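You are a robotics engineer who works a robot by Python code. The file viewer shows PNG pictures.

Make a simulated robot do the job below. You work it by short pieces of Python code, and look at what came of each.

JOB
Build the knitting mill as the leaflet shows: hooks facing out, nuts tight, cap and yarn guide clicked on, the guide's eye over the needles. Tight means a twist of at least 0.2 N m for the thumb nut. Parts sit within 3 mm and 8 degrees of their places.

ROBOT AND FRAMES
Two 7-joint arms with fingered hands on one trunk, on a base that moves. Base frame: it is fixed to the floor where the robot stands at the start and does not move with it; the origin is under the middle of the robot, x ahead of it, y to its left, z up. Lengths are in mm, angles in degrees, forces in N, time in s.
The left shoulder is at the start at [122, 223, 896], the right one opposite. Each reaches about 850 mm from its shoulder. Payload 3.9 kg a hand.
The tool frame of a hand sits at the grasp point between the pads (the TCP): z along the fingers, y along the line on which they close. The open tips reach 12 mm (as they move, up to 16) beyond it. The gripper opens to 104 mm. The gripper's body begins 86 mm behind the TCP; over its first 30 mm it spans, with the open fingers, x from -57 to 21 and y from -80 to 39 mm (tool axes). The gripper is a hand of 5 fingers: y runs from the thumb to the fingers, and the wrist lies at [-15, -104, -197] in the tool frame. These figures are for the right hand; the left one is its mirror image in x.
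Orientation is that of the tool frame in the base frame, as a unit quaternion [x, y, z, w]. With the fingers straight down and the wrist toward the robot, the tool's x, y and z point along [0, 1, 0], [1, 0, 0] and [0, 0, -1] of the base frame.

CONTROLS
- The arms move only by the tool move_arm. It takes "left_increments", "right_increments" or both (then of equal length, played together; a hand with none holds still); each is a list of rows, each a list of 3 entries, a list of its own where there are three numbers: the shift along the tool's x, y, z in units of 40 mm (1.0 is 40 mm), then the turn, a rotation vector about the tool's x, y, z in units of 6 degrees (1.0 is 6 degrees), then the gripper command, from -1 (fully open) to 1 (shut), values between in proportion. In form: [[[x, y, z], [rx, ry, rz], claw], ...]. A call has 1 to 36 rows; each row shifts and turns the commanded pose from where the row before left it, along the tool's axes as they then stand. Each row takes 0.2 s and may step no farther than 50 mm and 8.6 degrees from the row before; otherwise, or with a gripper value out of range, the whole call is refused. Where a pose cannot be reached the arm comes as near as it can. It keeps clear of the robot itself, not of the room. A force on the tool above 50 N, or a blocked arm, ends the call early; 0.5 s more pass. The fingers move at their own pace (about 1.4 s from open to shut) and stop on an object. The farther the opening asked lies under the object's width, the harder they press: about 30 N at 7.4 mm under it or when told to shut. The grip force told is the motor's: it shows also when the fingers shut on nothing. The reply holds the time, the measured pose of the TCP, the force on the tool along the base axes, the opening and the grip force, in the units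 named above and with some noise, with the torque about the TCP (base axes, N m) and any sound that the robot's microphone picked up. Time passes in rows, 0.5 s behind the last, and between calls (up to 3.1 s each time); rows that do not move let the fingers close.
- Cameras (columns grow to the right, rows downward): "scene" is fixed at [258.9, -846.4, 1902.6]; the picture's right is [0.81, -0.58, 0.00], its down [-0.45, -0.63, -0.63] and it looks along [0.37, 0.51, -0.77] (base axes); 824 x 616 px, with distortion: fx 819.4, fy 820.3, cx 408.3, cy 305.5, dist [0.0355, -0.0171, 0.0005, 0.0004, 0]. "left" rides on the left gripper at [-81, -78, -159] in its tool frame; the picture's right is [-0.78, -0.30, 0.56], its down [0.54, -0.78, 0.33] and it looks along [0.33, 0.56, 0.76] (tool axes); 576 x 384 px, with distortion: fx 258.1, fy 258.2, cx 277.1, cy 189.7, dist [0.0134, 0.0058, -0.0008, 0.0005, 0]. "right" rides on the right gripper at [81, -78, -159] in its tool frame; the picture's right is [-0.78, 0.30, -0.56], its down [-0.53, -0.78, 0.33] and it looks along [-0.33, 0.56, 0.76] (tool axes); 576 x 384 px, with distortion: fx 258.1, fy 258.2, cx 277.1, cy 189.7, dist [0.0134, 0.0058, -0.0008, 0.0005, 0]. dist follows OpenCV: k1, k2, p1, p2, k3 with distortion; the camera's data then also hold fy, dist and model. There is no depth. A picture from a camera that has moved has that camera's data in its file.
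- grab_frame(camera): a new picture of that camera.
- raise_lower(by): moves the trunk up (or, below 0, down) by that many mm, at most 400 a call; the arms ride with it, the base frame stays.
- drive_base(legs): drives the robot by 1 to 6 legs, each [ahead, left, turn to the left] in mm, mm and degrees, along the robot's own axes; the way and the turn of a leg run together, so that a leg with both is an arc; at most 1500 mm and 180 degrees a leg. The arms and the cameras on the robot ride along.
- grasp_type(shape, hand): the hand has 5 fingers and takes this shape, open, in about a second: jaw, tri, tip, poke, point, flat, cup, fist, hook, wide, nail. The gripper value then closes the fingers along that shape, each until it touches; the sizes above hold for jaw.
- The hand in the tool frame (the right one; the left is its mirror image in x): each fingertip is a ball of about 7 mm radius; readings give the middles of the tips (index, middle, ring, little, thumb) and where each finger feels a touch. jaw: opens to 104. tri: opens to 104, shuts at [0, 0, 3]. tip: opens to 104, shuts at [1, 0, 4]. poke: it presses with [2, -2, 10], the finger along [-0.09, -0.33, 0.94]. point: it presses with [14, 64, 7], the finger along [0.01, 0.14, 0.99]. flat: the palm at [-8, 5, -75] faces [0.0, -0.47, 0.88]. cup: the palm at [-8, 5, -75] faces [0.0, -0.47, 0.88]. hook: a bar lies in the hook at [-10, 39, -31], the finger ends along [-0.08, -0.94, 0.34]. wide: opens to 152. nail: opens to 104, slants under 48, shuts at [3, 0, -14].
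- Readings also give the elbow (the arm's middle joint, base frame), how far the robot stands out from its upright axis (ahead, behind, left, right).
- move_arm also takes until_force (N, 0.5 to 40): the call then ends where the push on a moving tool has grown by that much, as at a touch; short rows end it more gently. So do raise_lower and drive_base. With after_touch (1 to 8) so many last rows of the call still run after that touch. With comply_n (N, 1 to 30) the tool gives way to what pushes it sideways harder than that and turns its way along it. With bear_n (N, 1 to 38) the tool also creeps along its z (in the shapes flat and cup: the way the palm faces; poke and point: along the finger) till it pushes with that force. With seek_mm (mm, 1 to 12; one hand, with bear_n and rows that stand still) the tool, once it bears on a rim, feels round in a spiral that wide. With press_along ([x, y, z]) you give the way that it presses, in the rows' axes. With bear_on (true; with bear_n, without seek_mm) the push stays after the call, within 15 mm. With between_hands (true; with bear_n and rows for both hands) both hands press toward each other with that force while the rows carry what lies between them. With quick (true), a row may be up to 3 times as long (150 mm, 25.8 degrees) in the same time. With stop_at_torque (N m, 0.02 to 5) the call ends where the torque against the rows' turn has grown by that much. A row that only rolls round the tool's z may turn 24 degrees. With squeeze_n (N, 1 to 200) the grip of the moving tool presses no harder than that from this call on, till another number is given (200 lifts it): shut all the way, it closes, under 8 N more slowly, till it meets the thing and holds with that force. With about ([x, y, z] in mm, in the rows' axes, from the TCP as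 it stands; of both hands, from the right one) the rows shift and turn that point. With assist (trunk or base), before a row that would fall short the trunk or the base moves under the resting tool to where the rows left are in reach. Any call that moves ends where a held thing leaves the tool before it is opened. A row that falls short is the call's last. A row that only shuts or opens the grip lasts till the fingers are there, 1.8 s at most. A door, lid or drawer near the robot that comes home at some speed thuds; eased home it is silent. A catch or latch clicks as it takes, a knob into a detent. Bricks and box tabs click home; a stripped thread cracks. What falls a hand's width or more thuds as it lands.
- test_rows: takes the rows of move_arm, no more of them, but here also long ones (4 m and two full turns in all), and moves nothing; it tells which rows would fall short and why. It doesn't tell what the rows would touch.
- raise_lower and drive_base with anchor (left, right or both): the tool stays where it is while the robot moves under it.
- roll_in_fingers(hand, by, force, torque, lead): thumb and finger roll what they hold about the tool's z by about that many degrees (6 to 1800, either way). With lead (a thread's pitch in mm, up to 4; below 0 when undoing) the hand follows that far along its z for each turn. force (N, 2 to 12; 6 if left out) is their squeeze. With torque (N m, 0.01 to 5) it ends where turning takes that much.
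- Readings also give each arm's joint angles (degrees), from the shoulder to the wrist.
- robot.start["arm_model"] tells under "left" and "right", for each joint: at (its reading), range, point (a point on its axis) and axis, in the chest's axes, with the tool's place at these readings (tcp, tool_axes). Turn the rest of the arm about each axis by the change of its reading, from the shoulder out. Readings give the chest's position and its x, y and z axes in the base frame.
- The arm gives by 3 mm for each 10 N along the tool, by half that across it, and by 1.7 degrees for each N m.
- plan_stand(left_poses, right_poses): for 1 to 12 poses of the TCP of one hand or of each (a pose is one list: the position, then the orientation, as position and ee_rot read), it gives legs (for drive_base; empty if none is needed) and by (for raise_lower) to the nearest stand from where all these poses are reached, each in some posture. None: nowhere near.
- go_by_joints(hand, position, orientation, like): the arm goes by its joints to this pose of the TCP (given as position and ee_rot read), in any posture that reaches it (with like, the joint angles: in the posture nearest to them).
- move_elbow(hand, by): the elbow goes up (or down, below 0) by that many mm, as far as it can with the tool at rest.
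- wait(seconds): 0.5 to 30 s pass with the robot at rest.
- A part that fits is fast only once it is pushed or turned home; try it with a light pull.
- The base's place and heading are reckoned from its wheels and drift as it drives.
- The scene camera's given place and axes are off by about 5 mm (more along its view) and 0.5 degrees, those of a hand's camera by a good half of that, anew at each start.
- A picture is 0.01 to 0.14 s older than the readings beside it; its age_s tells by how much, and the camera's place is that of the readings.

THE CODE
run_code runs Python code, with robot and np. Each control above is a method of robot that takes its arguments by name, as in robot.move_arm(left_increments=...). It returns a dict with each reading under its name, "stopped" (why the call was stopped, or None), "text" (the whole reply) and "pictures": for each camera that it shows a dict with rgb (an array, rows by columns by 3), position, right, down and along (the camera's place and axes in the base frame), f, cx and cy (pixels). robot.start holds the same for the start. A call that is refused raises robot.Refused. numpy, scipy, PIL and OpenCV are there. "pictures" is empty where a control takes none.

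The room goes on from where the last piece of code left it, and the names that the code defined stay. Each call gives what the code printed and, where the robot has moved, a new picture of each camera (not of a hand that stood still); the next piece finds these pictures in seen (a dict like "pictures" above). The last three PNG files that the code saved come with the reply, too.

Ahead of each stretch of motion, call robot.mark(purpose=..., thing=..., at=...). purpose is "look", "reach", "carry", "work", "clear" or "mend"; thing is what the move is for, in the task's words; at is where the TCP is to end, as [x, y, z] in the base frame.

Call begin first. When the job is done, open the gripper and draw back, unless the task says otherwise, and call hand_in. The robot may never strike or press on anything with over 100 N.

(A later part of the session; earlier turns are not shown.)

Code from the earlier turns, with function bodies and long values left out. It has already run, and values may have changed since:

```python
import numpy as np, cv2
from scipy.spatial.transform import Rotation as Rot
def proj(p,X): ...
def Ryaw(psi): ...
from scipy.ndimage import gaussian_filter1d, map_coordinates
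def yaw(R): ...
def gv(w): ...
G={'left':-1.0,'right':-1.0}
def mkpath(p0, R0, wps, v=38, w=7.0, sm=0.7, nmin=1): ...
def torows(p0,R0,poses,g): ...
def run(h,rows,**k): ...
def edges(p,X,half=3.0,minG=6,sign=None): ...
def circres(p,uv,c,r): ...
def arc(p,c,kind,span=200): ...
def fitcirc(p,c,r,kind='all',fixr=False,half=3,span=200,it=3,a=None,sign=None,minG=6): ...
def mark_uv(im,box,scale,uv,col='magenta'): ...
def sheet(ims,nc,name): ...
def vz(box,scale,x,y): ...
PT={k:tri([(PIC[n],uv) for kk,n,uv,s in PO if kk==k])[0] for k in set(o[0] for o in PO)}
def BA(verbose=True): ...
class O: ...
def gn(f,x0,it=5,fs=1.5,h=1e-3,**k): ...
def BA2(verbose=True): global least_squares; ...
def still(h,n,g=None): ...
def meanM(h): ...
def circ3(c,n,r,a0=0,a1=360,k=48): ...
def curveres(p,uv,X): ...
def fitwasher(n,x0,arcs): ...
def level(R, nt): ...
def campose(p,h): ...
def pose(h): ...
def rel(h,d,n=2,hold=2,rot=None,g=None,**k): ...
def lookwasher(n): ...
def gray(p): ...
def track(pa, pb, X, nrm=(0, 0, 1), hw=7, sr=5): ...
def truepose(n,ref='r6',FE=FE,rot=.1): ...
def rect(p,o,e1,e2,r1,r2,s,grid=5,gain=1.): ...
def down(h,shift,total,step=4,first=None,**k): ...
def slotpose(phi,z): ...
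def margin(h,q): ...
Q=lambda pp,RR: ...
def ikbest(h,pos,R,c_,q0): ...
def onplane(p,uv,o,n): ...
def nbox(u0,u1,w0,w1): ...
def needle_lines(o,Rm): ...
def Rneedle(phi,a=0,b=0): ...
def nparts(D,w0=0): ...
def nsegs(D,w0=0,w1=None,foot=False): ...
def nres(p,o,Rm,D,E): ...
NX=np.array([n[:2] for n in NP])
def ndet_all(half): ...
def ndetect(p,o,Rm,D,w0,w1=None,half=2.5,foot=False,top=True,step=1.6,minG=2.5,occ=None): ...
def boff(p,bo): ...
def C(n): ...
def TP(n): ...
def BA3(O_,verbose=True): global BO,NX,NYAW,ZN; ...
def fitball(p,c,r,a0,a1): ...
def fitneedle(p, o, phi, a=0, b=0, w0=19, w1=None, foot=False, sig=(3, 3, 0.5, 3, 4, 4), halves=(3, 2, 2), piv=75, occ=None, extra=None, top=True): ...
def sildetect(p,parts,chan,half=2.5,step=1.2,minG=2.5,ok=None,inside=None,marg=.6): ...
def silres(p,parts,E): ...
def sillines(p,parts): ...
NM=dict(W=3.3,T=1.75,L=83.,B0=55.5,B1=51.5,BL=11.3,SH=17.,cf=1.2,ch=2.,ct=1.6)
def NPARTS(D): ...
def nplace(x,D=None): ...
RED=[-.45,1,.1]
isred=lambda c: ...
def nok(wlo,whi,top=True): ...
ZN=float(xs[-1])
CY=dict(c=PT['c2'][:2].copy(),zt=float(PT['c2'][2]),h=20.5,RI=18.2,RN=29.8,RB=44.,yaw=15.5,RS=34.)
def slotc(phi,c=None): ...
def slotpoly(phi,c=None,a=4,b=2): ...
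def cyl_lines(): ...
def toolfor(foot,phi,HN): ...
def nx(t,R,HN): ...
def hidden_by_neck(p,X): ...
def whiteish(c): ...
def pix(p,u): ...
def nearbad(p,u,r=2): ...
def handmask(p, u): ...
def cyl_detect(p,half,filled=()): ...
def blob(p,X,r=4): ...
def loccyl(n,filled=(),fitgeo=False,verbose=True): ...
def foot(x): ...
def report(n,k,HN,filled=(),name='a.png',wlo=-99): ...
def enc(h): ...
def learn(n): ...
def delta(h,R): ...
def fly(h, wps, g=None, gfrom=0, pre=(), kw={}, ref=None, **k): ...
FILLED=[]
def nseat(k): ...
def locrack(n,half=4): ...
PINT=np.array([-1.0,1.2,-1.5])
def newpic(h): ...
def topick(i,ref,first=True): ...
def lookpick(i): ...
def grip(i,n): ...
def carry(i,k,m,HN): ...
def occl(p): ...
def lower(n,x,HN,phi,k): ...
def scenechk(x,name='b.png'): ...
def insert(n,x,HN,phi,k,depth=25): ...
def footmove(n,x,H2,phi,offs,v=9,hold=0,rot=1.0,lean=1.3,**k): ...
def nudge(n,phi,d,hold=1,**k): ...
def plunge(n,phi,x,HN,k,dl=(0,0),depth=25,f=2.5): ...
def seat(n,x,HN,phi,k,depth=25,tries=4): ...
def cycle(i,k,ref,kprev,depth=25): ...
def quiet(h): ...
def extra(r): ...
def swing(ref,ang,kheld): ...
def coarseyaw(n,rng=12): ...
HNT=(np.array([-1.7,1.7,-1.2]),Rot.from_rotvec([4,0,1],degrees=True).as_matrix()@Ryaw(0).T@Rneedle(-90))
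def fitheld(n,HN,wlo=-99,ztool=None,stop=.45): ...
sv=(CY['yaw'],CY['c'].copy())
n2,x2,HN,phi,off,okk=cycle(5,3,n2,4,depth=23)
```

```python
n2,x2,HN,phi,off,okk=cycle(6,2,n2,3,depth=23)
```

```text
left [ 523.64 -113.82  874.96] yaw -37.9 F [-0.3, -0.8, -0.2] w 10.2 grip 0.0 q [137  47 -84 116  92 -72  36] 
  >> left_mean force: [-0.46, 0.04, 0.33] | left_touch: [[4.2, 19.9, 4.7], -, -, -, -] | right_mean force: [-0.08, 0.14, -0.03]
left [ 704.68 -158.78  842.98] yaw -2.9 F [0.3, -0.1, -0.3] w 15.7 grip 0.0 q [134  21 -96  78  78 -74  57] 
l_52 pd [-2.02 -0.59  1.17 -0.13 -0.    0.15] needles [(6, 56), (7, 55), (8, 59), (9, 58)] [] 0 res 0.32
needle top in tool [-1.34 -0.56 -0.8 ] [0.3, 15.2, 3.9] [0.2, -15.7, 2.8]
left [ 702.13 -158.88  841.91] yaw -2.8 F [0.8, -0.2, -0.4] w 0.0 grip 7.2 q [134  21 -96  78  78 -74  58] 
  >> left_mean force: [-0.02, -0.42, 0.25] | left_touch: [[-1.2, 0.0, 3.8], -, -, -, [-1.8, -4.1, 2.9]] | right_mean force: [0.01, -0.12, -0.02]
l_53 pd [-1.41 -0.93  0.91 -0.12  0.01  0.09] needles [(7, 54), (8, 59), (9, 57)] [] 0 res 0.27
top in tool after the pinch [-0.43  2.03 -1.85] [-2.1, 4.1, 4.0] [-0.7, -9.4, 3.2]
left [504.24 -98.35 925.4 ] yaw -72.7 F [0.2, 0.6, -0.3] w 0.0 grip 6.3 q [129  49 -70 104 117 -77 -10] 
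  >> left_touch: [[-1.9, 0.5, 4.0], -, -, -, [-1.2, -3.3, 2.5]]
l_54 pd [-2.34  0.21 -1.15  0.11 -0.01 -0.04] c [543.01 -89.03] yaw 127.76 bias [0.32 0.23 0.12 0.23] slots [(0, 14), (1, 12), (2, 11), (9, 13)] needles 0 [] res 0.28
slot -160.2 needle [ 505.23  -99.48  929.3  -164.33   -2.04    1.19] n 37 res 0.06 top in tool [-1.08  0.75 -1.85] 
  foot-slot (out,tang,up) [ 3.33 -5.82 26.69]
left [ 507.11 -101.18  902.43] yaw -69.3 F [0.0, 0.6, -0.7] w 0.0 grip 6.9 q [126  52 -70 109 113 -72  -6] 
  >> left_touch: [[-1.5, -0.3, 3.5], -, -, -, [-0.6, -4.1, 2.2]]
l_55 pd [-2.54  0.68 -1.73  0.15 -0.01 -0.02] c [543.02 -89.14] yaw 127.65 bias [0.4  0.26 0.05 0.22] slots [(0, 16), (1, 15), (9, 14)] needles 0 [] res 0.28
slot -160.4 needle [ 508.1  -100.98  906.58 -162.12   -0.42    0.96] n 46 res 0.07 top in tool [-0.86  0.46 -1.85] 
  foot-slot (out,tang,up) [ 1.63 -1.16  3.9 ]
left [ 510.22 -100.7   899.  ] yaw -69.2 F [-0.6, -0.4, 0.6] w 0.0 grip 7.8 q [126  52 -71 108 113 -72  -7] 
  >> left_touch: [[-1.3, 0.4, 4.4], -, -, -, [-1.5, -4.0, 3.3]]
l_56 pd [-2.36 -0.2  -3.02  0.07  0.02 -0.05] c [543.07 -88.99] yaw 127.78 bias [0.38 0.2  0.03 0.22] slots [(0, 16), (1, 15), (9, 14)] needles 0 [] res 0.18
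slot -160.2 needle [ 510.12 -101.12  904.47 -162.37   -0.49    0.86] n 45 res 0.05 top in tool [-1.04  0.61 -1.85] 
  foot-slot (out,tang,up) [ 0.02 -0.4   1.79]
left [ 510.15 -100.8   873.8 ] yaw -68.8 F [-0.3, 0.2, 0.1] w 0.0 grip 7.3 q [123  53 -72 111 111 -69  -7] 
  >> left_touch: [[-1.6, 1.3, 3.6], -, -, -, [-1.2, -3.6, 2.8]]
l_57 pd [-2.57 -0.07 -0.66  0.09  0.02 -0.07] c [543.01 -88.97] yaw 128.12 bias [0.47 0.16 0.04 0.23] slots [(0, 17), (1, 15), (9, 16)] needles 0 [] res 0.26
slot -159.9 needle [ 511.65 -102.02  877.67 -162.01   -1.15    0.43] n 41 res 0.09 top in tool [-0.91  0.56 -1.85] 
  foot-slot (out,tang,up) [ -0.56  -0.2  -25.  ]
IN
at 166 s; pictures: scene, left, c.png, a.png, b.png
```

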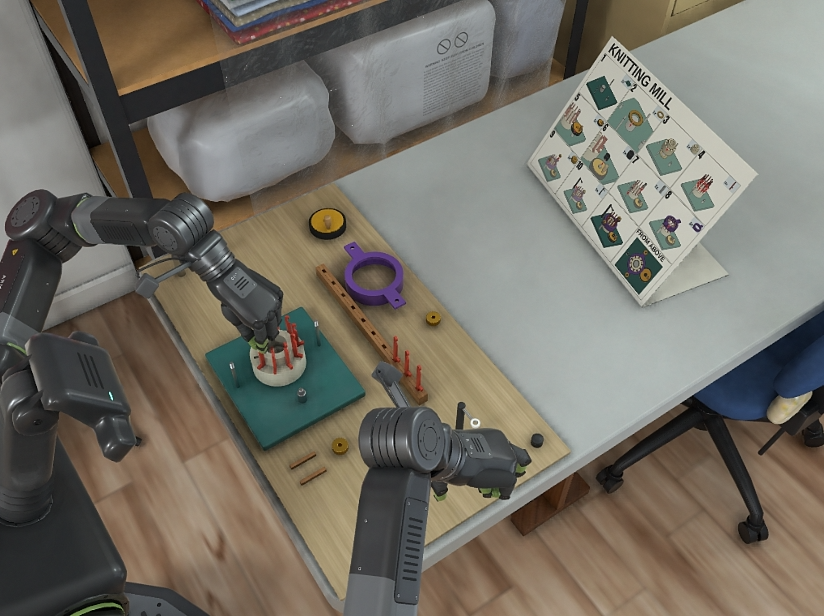

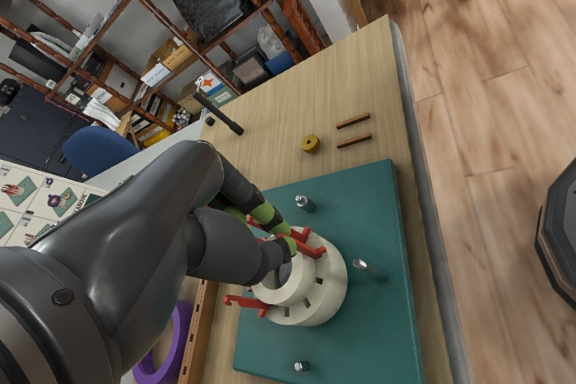

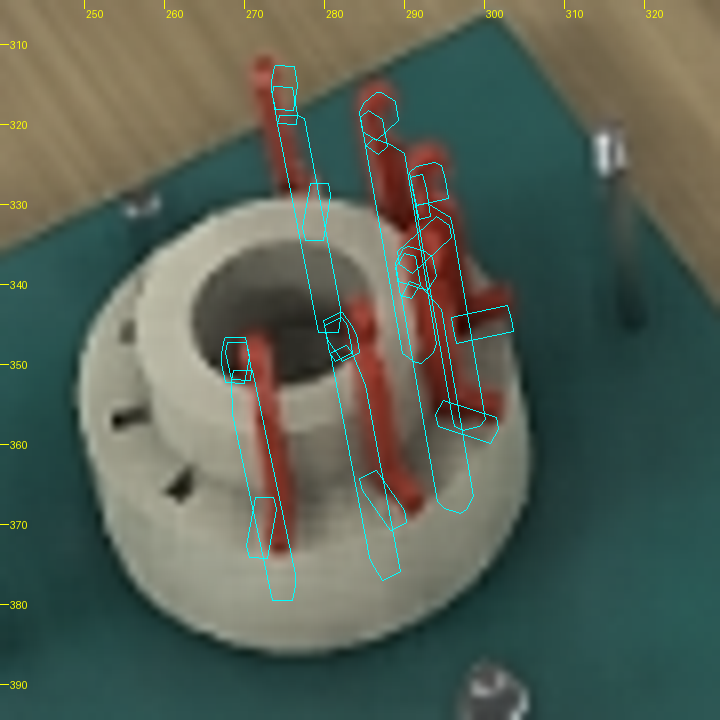

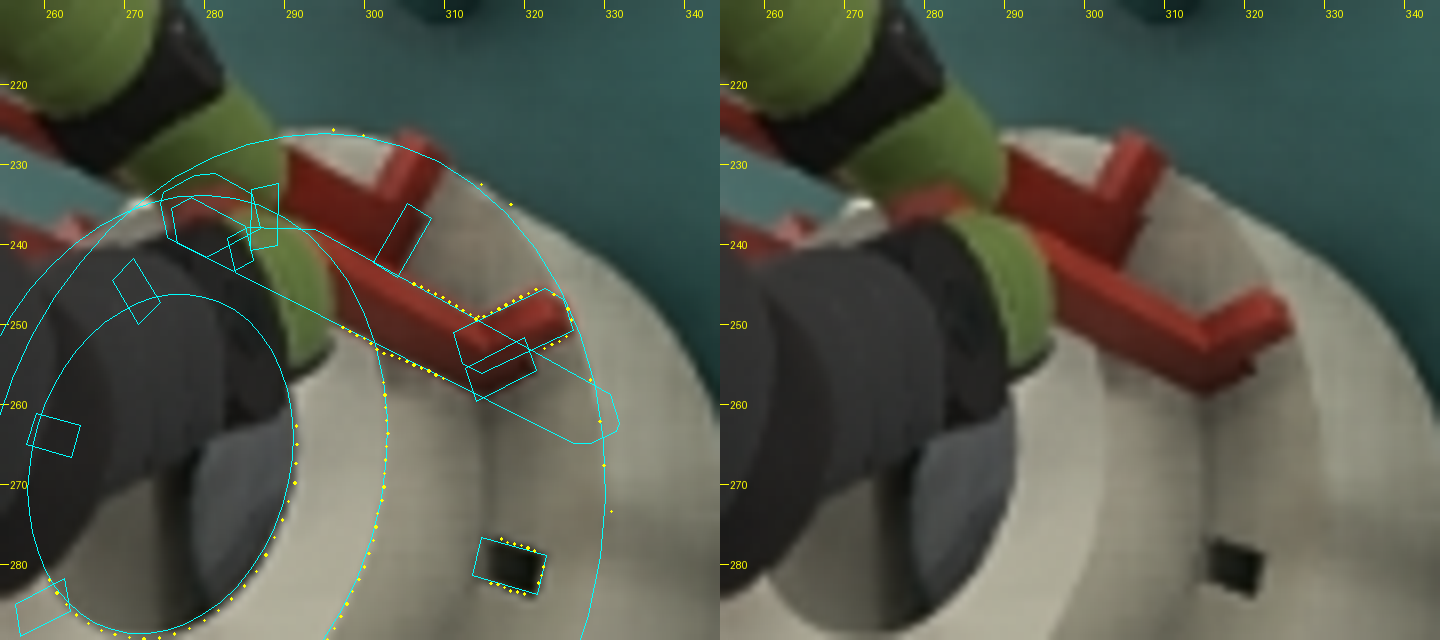

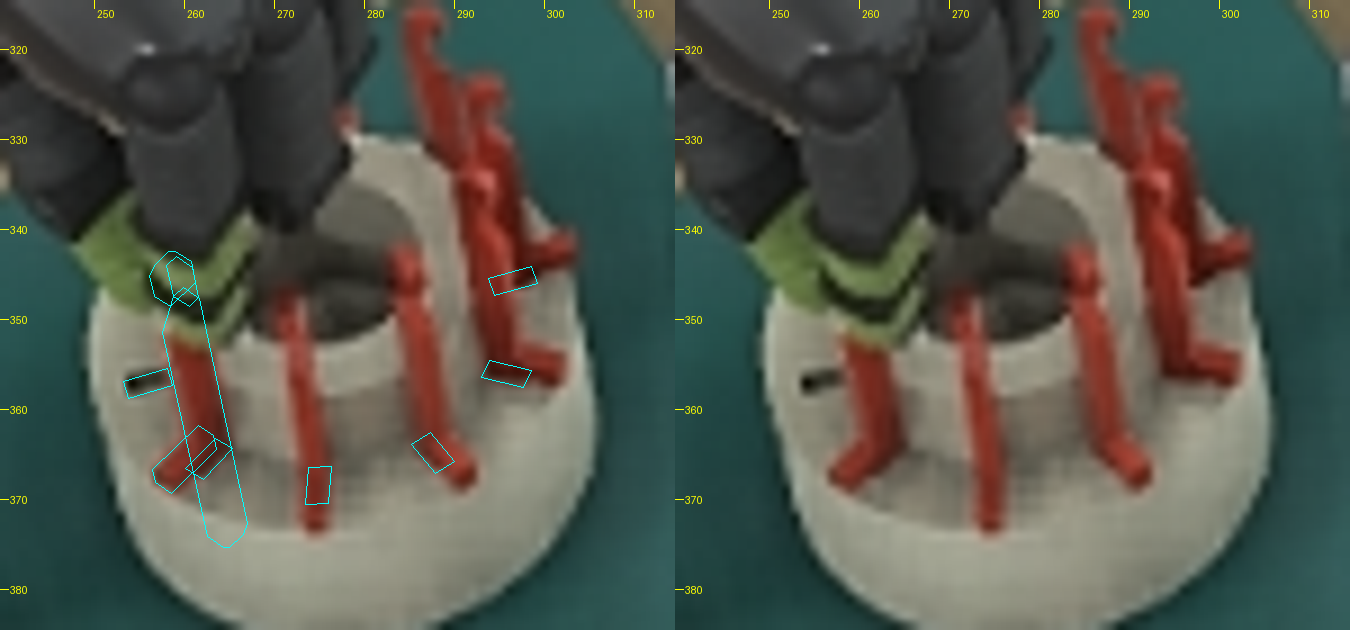

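```python
n2,x2,H2,phi,off=swing(n2,106,2)
FILLED.append(2); coarseyaw(n2); x2,H2,phi,off=report(n2,2,HN,FILLED,wlo=-57)
def topick(i,ref,first=True):
    Rg=Ryaw(-2.6); tg=np.r_[NX[i],ZN]-Rg@PINT; t,R=TP(ref)
    robot.mark(purpose='clear',thing='needle %d'%i,at=(t+[0,0,30]).tolist())
    r=run('left',still('left',1,gv(7)))
    robot.mark(purpose='reach',thing='needle %d'%(i+1),at=tg.tolist())
    fly('left',[(np.r_[t[:2],t[2]+8],R,8),(np.r_[t[:2],905],R),(tg+[-25,0,52],Rg),(tg+[0,0,22],Rg),(tg,Rg,11)],g=gv(17),gfrom=3,ref=ref,v=36)
    return lookpick(i)
n2,x2,HN,phi,off,okk=cycle(7,1,n2,None,depth=22)
```

```text
every row is in reach
left [ 561.14 -113.34  876.54] yaw 37.2 F [0.3, -0.1, 0.5] w 0.0 grip 7.1 q [ 148   23  -99  106   83 -105  113] 
  >> left_touch: [[-1.0, 1.1, 3.4], -, -, -, [-1.3, -3.0, 3.2]]
l_58 pd [ 0.81 -1.29 -0.11  0.05 -0.19  0.11] c [543.81 -88.79] yaw 232.60 bias [ 0.18 -0.1  -0.59  0.  ] slots [] needles 3 ['nutA'] res 0.27
slot -55.4 needle [ 562.9  -116.89  877.97  -61.77   -0.89    1.57] n 53 res 0.14 top in tool [-0.89 -0.21 -1.83] 
  foot-slot (out,tang,up) [ -2.28  -1.29 -24.67]
l_58 pd [ 0.73 -1.66 -0.76  0.13 -0.11  0.05] c [543.72 -88.09] yaw 227.91 bias [ 0.45  0.13 -0.2   0.19] slots [(0, 17), (1, 15), (9, 16)] needles 3 ['nutA'] res 0.31
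slot -60.1 needle [ 563.11 -117.15  878.74  -57.15   -1.75    2.36] n 9 res 0.12 top in tool [-1.22  0.07 -1.83] 
  foot-slot (out,tang,up) [ -2.29  -0.44 -23.84]
left [ 560.92 -112.72  875.51] yaw 37.2 F [0.3, -0.3, -0.8] w 9.9 grip 0.1 q [ 148   23  -99  107   83 -105  113] 
  >> left_mean force: [0.0, 0.09, -0.08] | left_touch: [[3.3, 16.8, 4.6], -, -, -, -] | right_mean force: [0.08, -0.31, 0.07]
left [ 701.05 -192.7   840.88] yaw -2.3 F [0.4, -0.3, -1.0] w 16.8 grip 0.0 q [135  15 -97  74  79 -75  60] 
l_59 pd [-2.55 -1.54 -0.06 -0.46 -0.09 -0.01] needles [(7, 56), (8, 53), (9, 57)] [] 0 res 0.22
needle top in tool [-0.14  0.59 -1.25] [0.3, 15.3, 4.1] [-0.6, -16.6, 3.4]
left [ 702.56 -192.5   842.04] yaw -2.7 F [0.1, 0.5, 1.0] w 1.5 grip 7.4 q [135  16 -96  75  79 -74  59] 
  >> left_mean force: [0.14, -0.06, 0.27] | left_touch: [[-1.2, 0.2, 3.8], -, -, -, [-0.8, -4.4, 2.2]] | right_mean force: [-0.15, -0.07, -0.03]
l_60 pd [-2.07 -1.54  0.26  0.03 -0.07 -0.07] needles [(8, 51), (9, 51)] [] 0 res 0.23
top in tool after the pinch [-0.95  0.49 -0.88] [-1.5, 4.5, 4.6] [0.7, -9.5, 2.5]
left [ 536.5  -123.13  925.33] yaw -5.2 F [0.1, 0.8, -0.8] w 0.2 grip 7.3 q [147  38 -88 113  85 -87  72] 
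  >> left_touch: [[-1.2, 0.1, 3.7], -, -, -, [-1.4, -4.2, 2.2]]
l_61 pd [-0.94 -0.75 -0.1   0.08  0.02 -0.03] c [543.08 -87.1 ] yaw 229.39 bias [0.27 0.11 0.01 0.19] slots [(0, 12), (1, 12), (9, 14)] needles 2 ['nutA', 'nB'] res 0.26
slot -94.6 needle [ 538.06 -124.9   927.13  -97.92   -0.21    1.01] n 46 res 0.09 top in tool [-0.89  0.73 -0.87] 
  foot-slot (out,tang,up) [ 2.77 -2.19 24.45]
left [ 538.3  -122.19  904.9 ] yaw -1.9 F [0.3, 0.6, -0.4] w 0.2 grip 7.3 q [146  37 -90 116  82 -87  77] 
  >> left_touch: [[-1.5, -0.3, 3.5], -, -, -, [-1.0, -4.5, 2.2]]
l_62 pd [-0.88 -0.91 -0.45  0.06  0.02 -0.04] c [543.12 -87.41] yaw 229.21 bias [0.3  0.03 0.   0.17] slots [(0, 14), (9, 16)] needles 2 ['nutA', 'nB'] res 0.26
slot -94.8 needle [ 539.68 -124.03  906.99  -98.32    0.      0.56] n 49 res 0.10 top in tool [-0.77  0.59 -0.87] 
  foot-slot (out,tang,up) [ 2.16 -0.32  4.31]
left [ 539.1  -120.74  902.78] yaw -1.5 F [1.4, 0.6, -0.1] w 0.0 grip 7.4 q [146  38 -90 116  82 -87  78] 
  >> left_touch: [[-1.3, 0.7, 4.4], -, -, -, [-1.0, -2.5, 3.1]]
l_63 pd [-0.89 -0.75 -0.34  0.02  0.02 -0.08] c [543.06 -87.97] yaw 229.24 bias [ 0.29  0.09 -0.05  0.18] slots [(0, 15), (9, 16)] needles 2 ['nutA', 'nB'] res 0.23
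slot -94.8 needle [ 540.64 -122.6   904.8   -97.82   -0.07    0.79] n 43 res 0.07 top in tool [-0.86  0.67 -0.87] 
  foot-slot (out,tang,up) [-0.26  0.42  2.11]
left [ 539.05 -120.21  901.17] yaw -1.5 F [0.2, 0.0, -0.6] w 0.0 grip 6.6 q [146  38 -90 116  82 -87  78] 
  >> left_touch: [[-1.5, 1.2, 4.3], -, -, -, [-1.6, -2.7, 3.3]]
l_64 pd [-1.47 -0.98 -0.6   0.04  0.03 -0.03] c [543.15 -87.44] yaw 229.10 bias [ 0.28  0.08 -0.04  0.19] slots [(0, 15), (9, 16)] needles 2 ['nutA', 'nB'] res 0.25
slot -94.9 needle [ 540.97 -122.76  903.8   -97.27   -1.35    0.21] n 55 res 0.07 top in tool [-1.83  0.97 -0.87] 
  foot-slot (out,tang,up) [ 1.19 -1.13  1.14]
left [ 539.51 -117.86  902.91] yaw -1.5 F [-0.5, 0.7, 0.6] w 0.0 grip 6.3 q [146  38 -90 116  82 -87  77] 
  >> left_touch: [[-2.7, 0.6, 3.7], -, -, -, [-2.6, -3.1, 3.2]]
l_65 pd [-0.15 -0.44 -0.11  0.07 -0.01 -0.02] c [543.18 -87.18] yaw 229.14 bias [0.31 0.08 0.05 0.2 ] slots [(0, 15), (9, 16)] needles 2 ['nutA', 'nB'] res 0.24
slot -94.9 needle [ 541.05 -121.1   904.12  -97.34   -1.48    0.37] n 60 res 0.09 top in tool [-1.9   1.18 -0.87] 
  foot-slot (out,tang,up) [-0.46 -1.41  1.46]
left [ 540.64 -117.88  901.74] yaw -1.5 F [-0.6, -0.5, -0.1] w 0.0 grip 7.2 q [146  38 -90 116  82 -87  77] 
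  >> left_touch: [[-2.2, 1.4, 4.1], -, -, -, [-2.4, -3.2, 2.7]]
l_66 pd [-0.36 -1.25 -0.7   0.04 -0.01  0.01] c [543.28 -87.35] yaw 229.06 bias [ 0.32  0.16 -0.07  0.21] slots [(0, 15), (9, 16)] needles 2 ['nutA', 'nB'] res 0.24
slot -94.9 needle [ 542.81 -121.62  903.84  -95.74   -2.15   -0.03] n 50 res 0.14 top in tool [-1.84  1.43 -0.87] 
  foot-slot (out,tang,up) [ 0.38 -0.68  1.21]
NOT IN
at 185 s; pictures: scene, left, c.png, a.png, b.png
```

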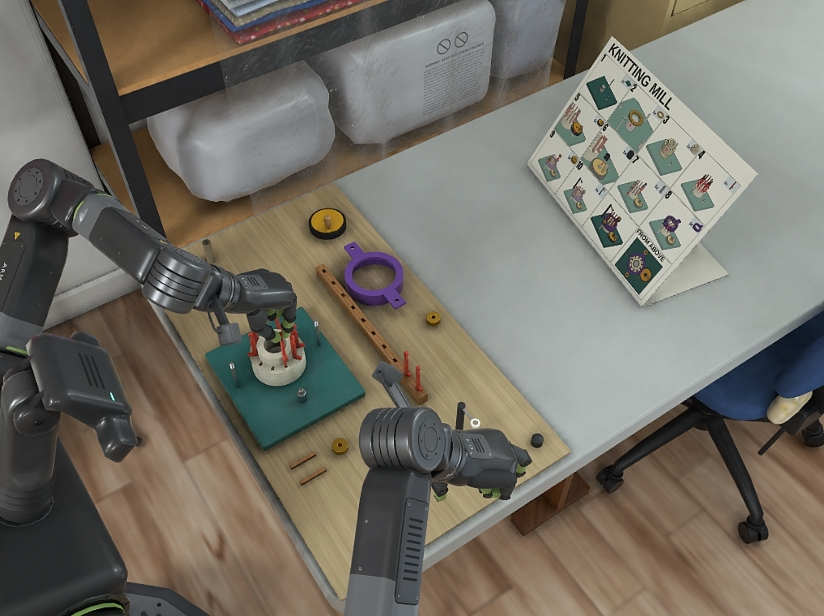

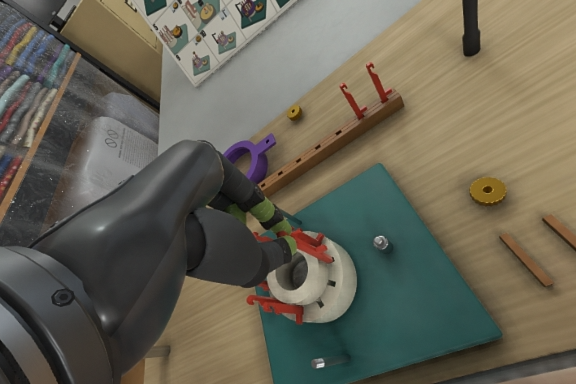

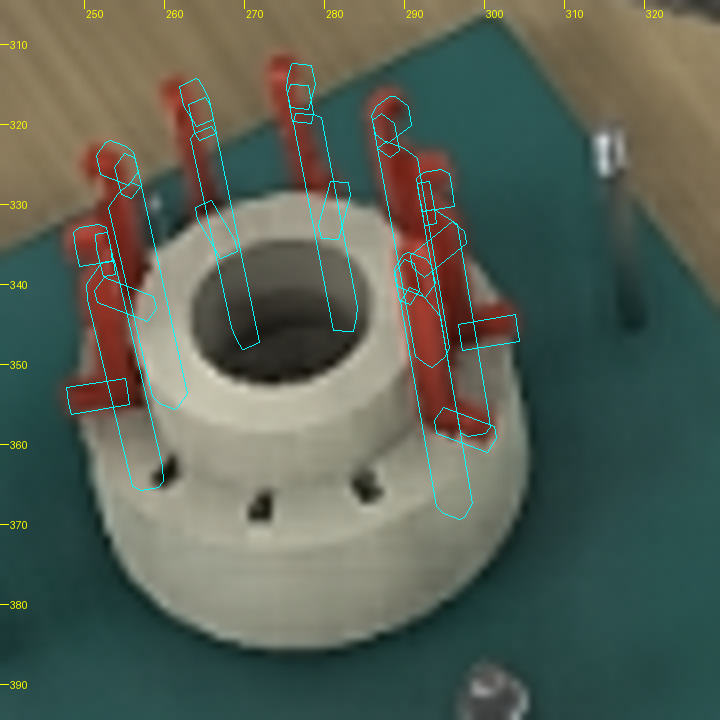

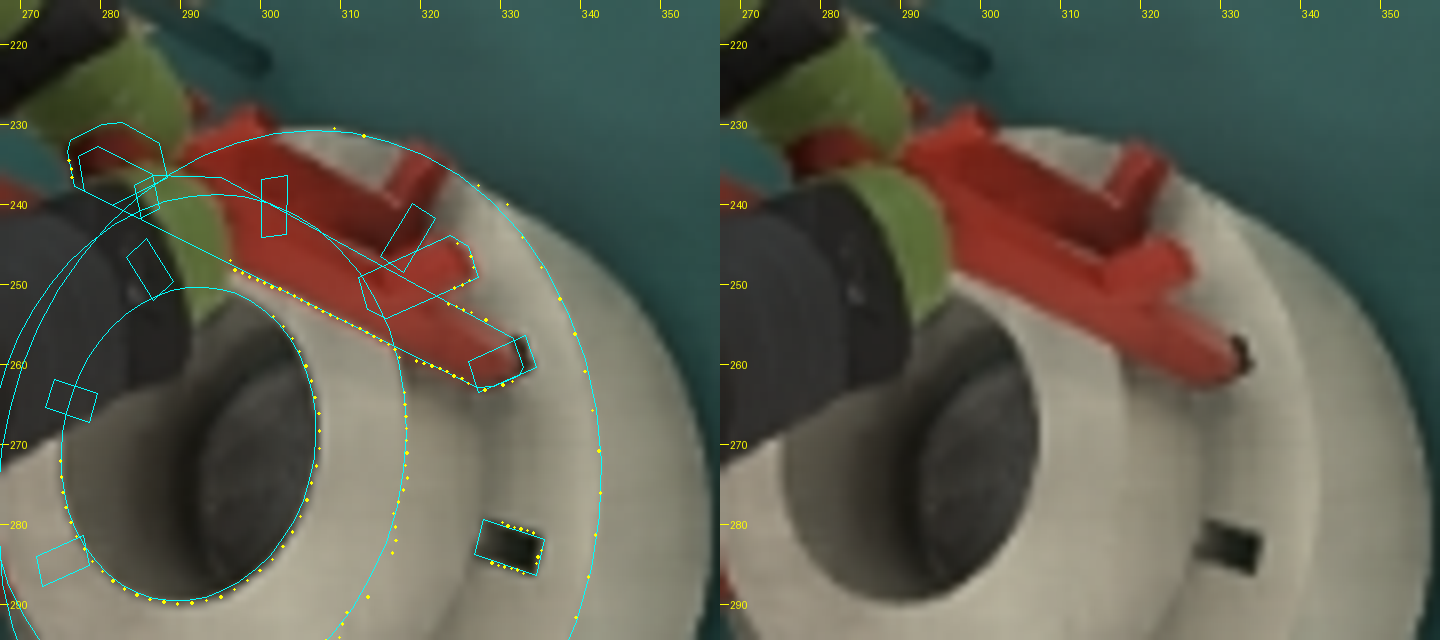

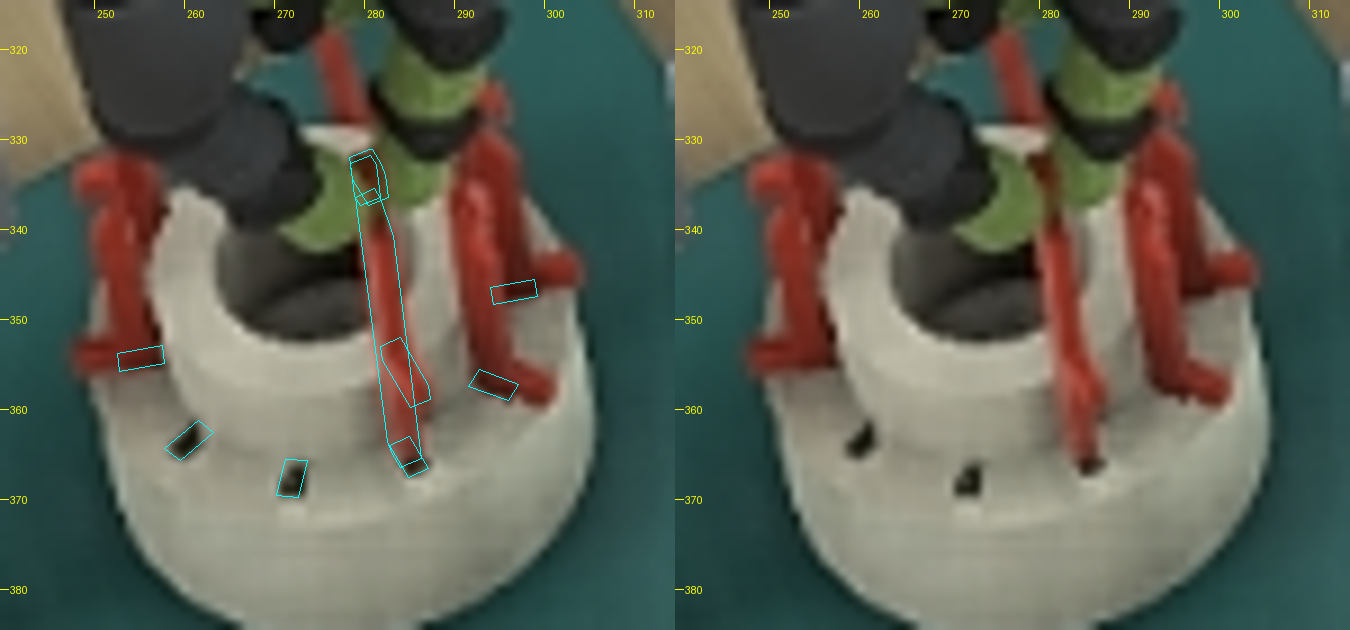

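```python
import inspect
n2=newpic('left'); x2,HN,phi,off=report(n2,1,HN,FILLED)
```

```text
l_67 pd [-0.36 -1.25 -0.71  0.04 -0.01  0.01] c [543.28 -87.34] yaw 229.07 bias [ 0.32  0.14 -0.07  0.21] slots [(0, 15), (9, 16)] needles 2 ['nutA', 'nB'] res 0.23
slot -94.9 needle [ 542.9  -121.59  903.85  -95.62   -2.24   -0.04] n 49 res 0.13 top in tool [-1.81  1.53 -0.86] 
  foot-slot (out,tang,up) [ 0.39 -0.73  1.23]
at 185 s; pictures: a.png
```

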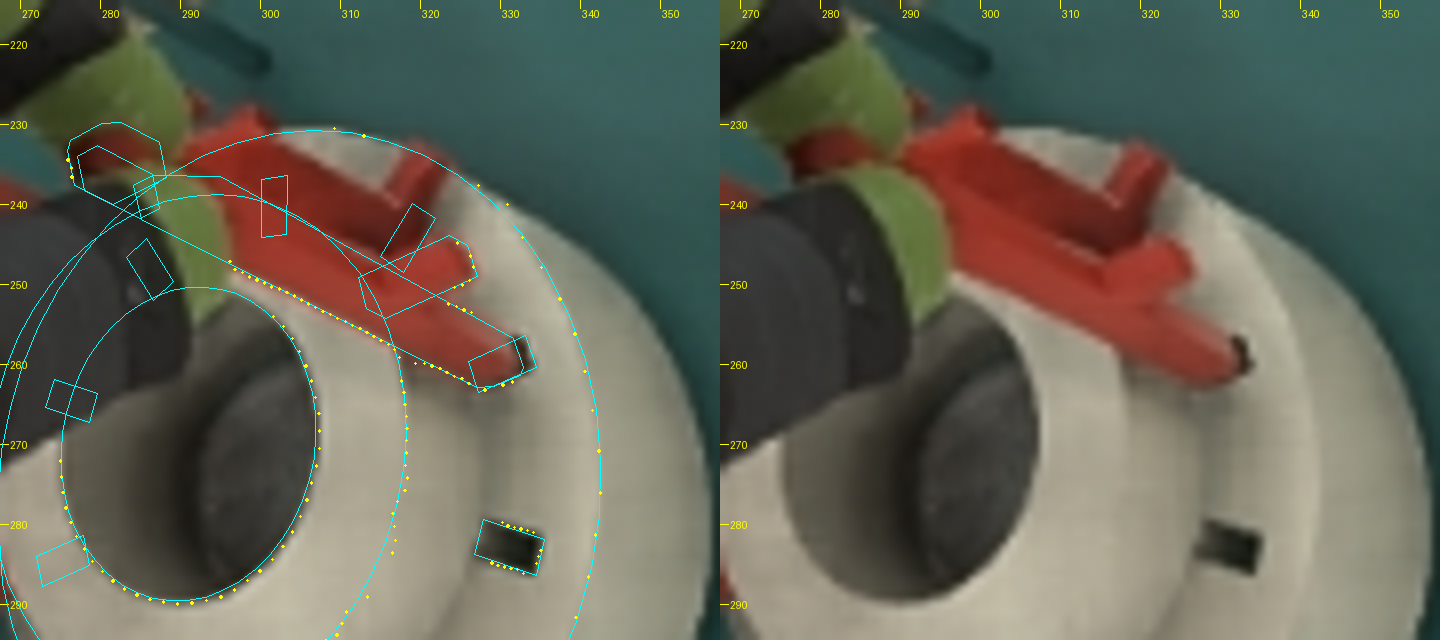

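```python
robot.mark(purpose='carry',thing='needle 8',at=(TP(n2)[0]-[0,0,24]).tolist())
n2,x2,off,r=plunge(n2,phi,x2,HN,1,(-.4,.65),depth=22); scenechk(x2)
```

```text
left [ 542.1  -118.48  878.27] yaw -1.5 F [-0.8, -0.8, 0.7] w 0.0 grip 7.5 q [144  38 -91 118  79 -86  79] 
  >> left_touch: [[-1.6, 0.8, 3.9], -, -, -, [-2.0, -3.0, 3.3]]
l_68 pd [-0.6  -1.11 -1.05  0.03  0.02  0.01] c [543.38 -87.51] yaw 229.12 bias [ 0.49  0.15 -0.    0.23] slots [(0, 15), (9, 15)] needles 2 ['nutA', 'nB'] res 0.26
slot -94.9 needle [ 544.06 -121.99  880.78  -96.32   -1.9     1.26] n 37 res 0.11 top in tool [-1.82  1.4  -0.86] 
  foot-slot (out,tang,up) [ -1.44   0.85 -21.84]
at 187 s; pictures: scene, left, a.png, b.png
```

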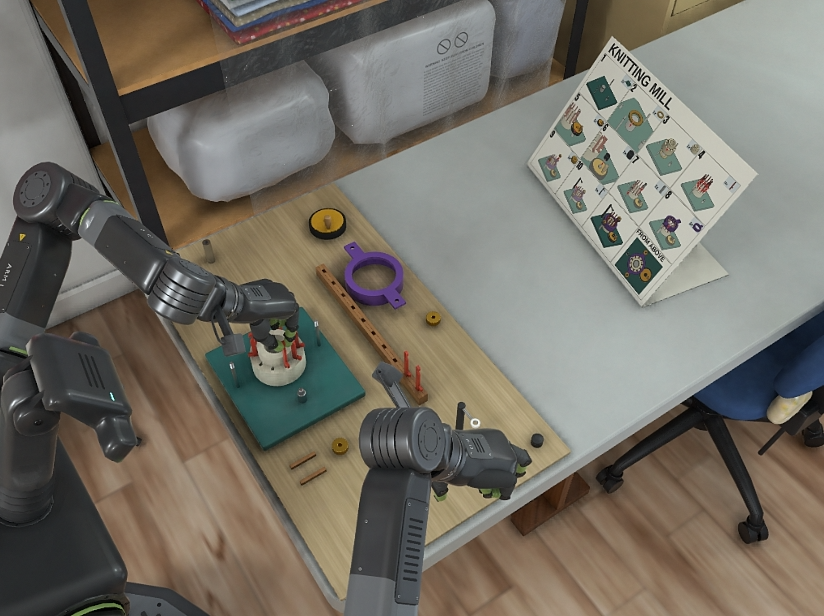

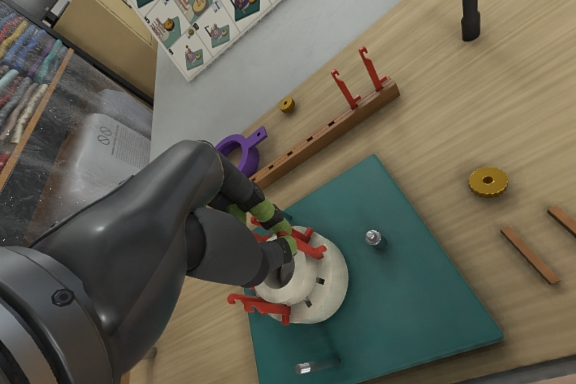

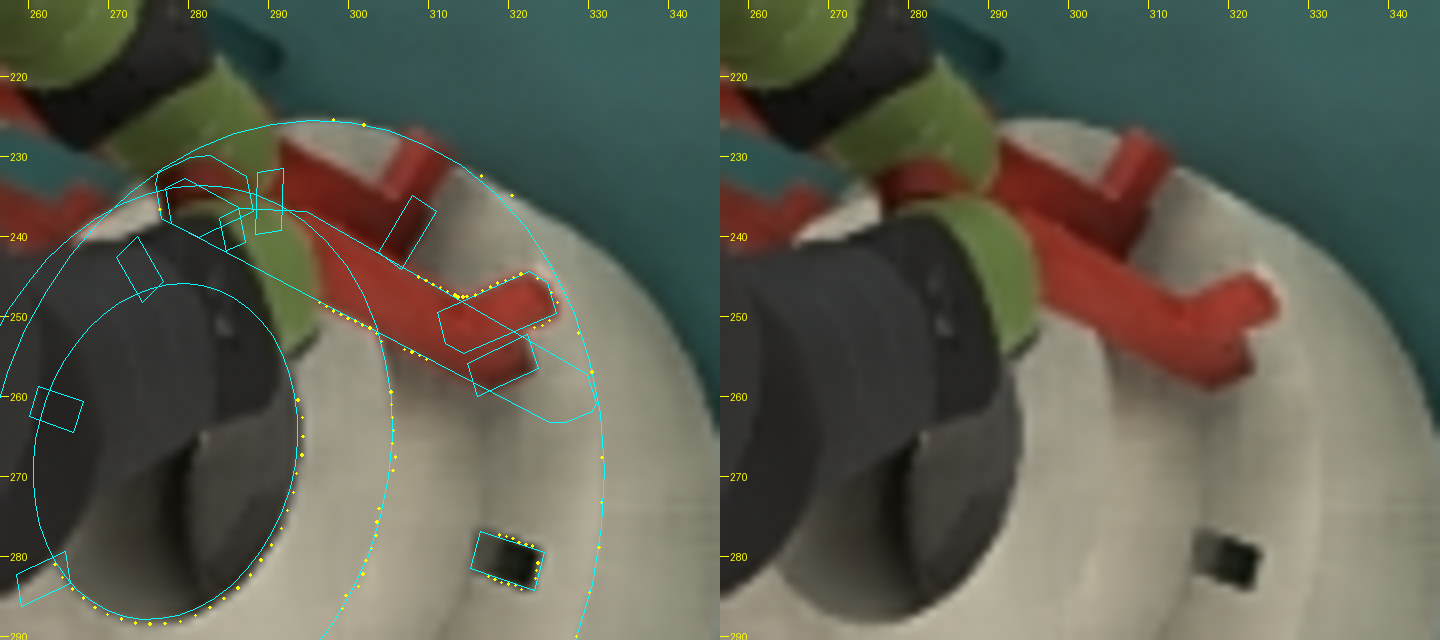

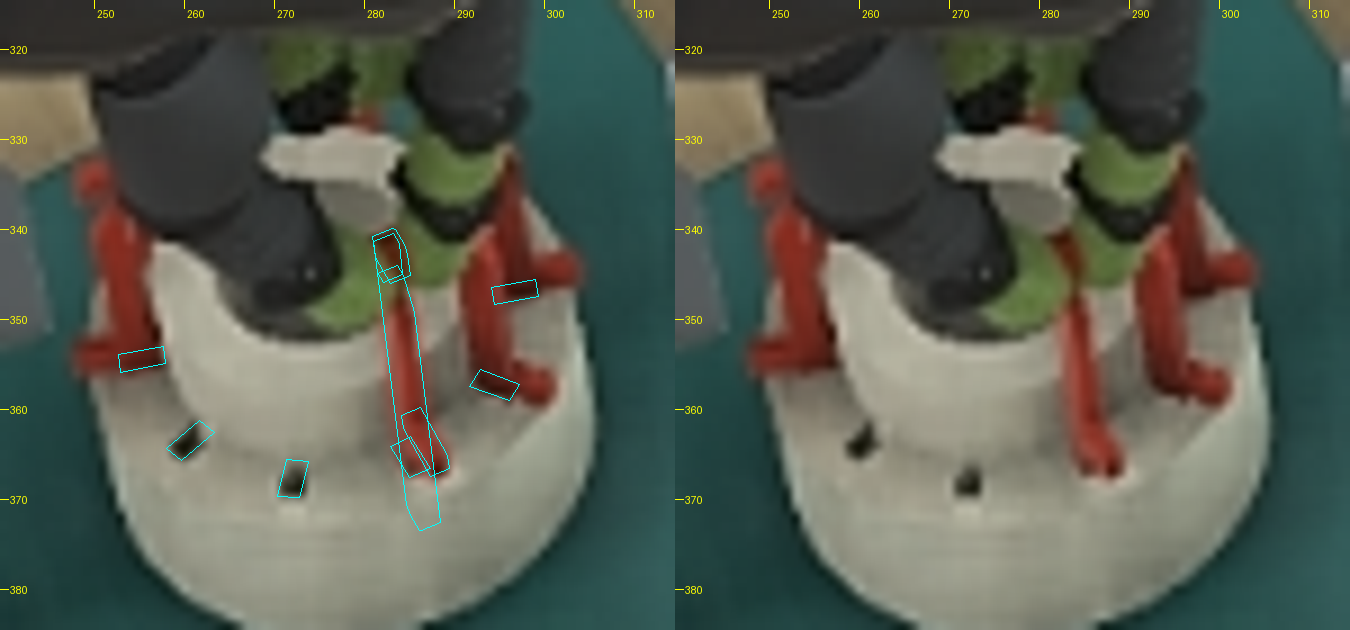

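```python
n2,x2,HN,phi,off,ok=cycle(8,0,n2,1,depth=22)
```

```text
left [ 542.23 -118.55  878.2 ] yaw -1.5 F [-1.1, -1.2, 0.2] w 6.4 grip 0.0 q [144  38 -91 118  79 -86  79] 
  >> left_mean force: [-0.23, -0.12, 0.05] | left_touch: [[3.7, 17.0, 3.7], -, -, -, -] | right_mean force: [-0.19, -0.03, 0.05]
left [ 698.08 -225.27  841.92] yaw -2.6 F [-0.3, -0.2, -0.1] w 16.0 grip 0.1 q [134  11 -96  72  78 -75  62] 
l_69 pd [-1.33 -2.81  0.94  0.03 -0.03 -0.09] needles [(8, 55), (9, 50)] [] 0 res 0.20
needle top in tool [-1.04  2.11 -1.43] [-0.1, 15.6, 3.8] [-0.2, -16.1, 3.3]
left [ 699.77 -226.04  842.67] yaw -2.6 F [0.3, 0.7, -0.9] w 0.2 grip 6.6 q [134  10 -96  71  78 -75  61] 
  >> left_mean force: [0.1, 0.31, 0.37] | left_touch: [[-2.3, -2.9, 2.9], -, -, -, [1.1, -5.9, 2.2]] | right_mean force: [0.26, 0.13, 0.15]
l_70 pd [-2.18 -1.99  0.08 -0.01  0.02 -0.01] needles [(9, 47)] [] 0 res 0.21
top in tool after the pinch [-1.2   1.1   0.29] [-2.1, 3.5, 4.0] [-0.6, -11.0, 3.0]
left [ 515.85 -113.5   925.52] yaw -40.2 F [-0.6, 0.0, 0.6] w 0.2 grip 6.8 q [137  48 -77 114  97 -75  32] 
  >> left_touch: [[-1.6, -1.7, 4.1], -, -, -, [-1.1, -6.4, 2.8]]
l_71 pd [-1.58 -0.03 -0.59  0.39  0.05 -0.  ] c [543.1  -86.62] yaw 229.66 bias [ 0.2   0.02 -0.02  0.18] slots [(0, 12), (9, 12)] needles 1 ['nB'] res 0.30
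slot -130.3 needle [ 514.67 -112.59  926.22 -132.82    4.29    0.29] n 38 res 0.10 top in tool [-1.11 -1.62  0.31] 
  foot-slot (out,tang,up) [ 4.25  1.47 23.77]
left [ 519.22 -116.07  904.72] yaw -37.3 F [0.0, -0.1, 0.6] w 0.2 grip 7.3 q [139  45 -81 113  96 -77  35] 
  >> left_touch: [[-1.7, -2.1, 4.5], -, -, -, [-1.3, -5.3, 3.3]]
l_72 pd [-2.64  0.22  0.39  0.23  0.05 -0.05] c [542.76 -87.22] yaw 229.69 bias [ 0.27 -0.01 -0.18  0.15] slots [(9, 15)] needles 1 ['nB'] res 0.23
slot -130.3 needle [ 519.76 -115.1   905.54 -134.38   -0.93    0.78] n 57 res 0.08 top in tool [-0.95 -1.44  0.31] 
  foot-slot (out,tang,up) [ 1.1  -0.79  2.86]
left [ 522.3  -114.33  905.59] yaw -37.4 F [0.4, 0.5, -0.3] w 0.2 grip 7.4 q [138  45 -81 113  96 -77  34] 
  >> left_touch: [[-1.6, -1.9, 4.4], -, -, -, [-0.6, -5.1, 3.4]]
l_73 pd [-0.97  0.3   0.33  0.26 -0.   -0.04] c [542.76 -86.95] yaw 229.58 bias [0.33 0.13 0.03 0.09] slots [(0, 3), (9, 15)] needles 1 ['nB'] res 0.26
slot -130.4 needle [ 521.49 -114.21  905.33 -135.03   -0.97    0.99] n 56 res 0.07 top in tool [-1.08 -1.27  0.31] 
  foot-slot (out,tang,up) [-0.84  0.18  2.66]
left [ 522.06 -114.81  879.09] yaw -37.5 F [0.2, -0.1, -0.7] w 0.2 grip 7.1 q [136  46 -82 115  93 -75  36] 
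  >> left_touch: [[-1.7, -1.1, 3.7], -, -, -, [-0.6, -5.6, 3.1]]
l_74 pd [-2.92  0.03 -0.16  0.18  0.02 -0.06] c [542.68 -87.2 ] yaw 229.57 bias [ 0.37  0.07 -0.21  0.08] slots [(9, 15)] needles 1 ['nB'] res 0.31
slot -130.4 needle [ 521.81 -113.9   880.49 -134.23   -0.1     1.2 ] n 54 res 0.11 top in tool [-1.23 -2.07  0.32] 
  foot-slot (out,tang,up) [ -1.72   1.4  -22.19]
IN
at 200 s; pictures: scene, left, c.png, a.png, b.png
```

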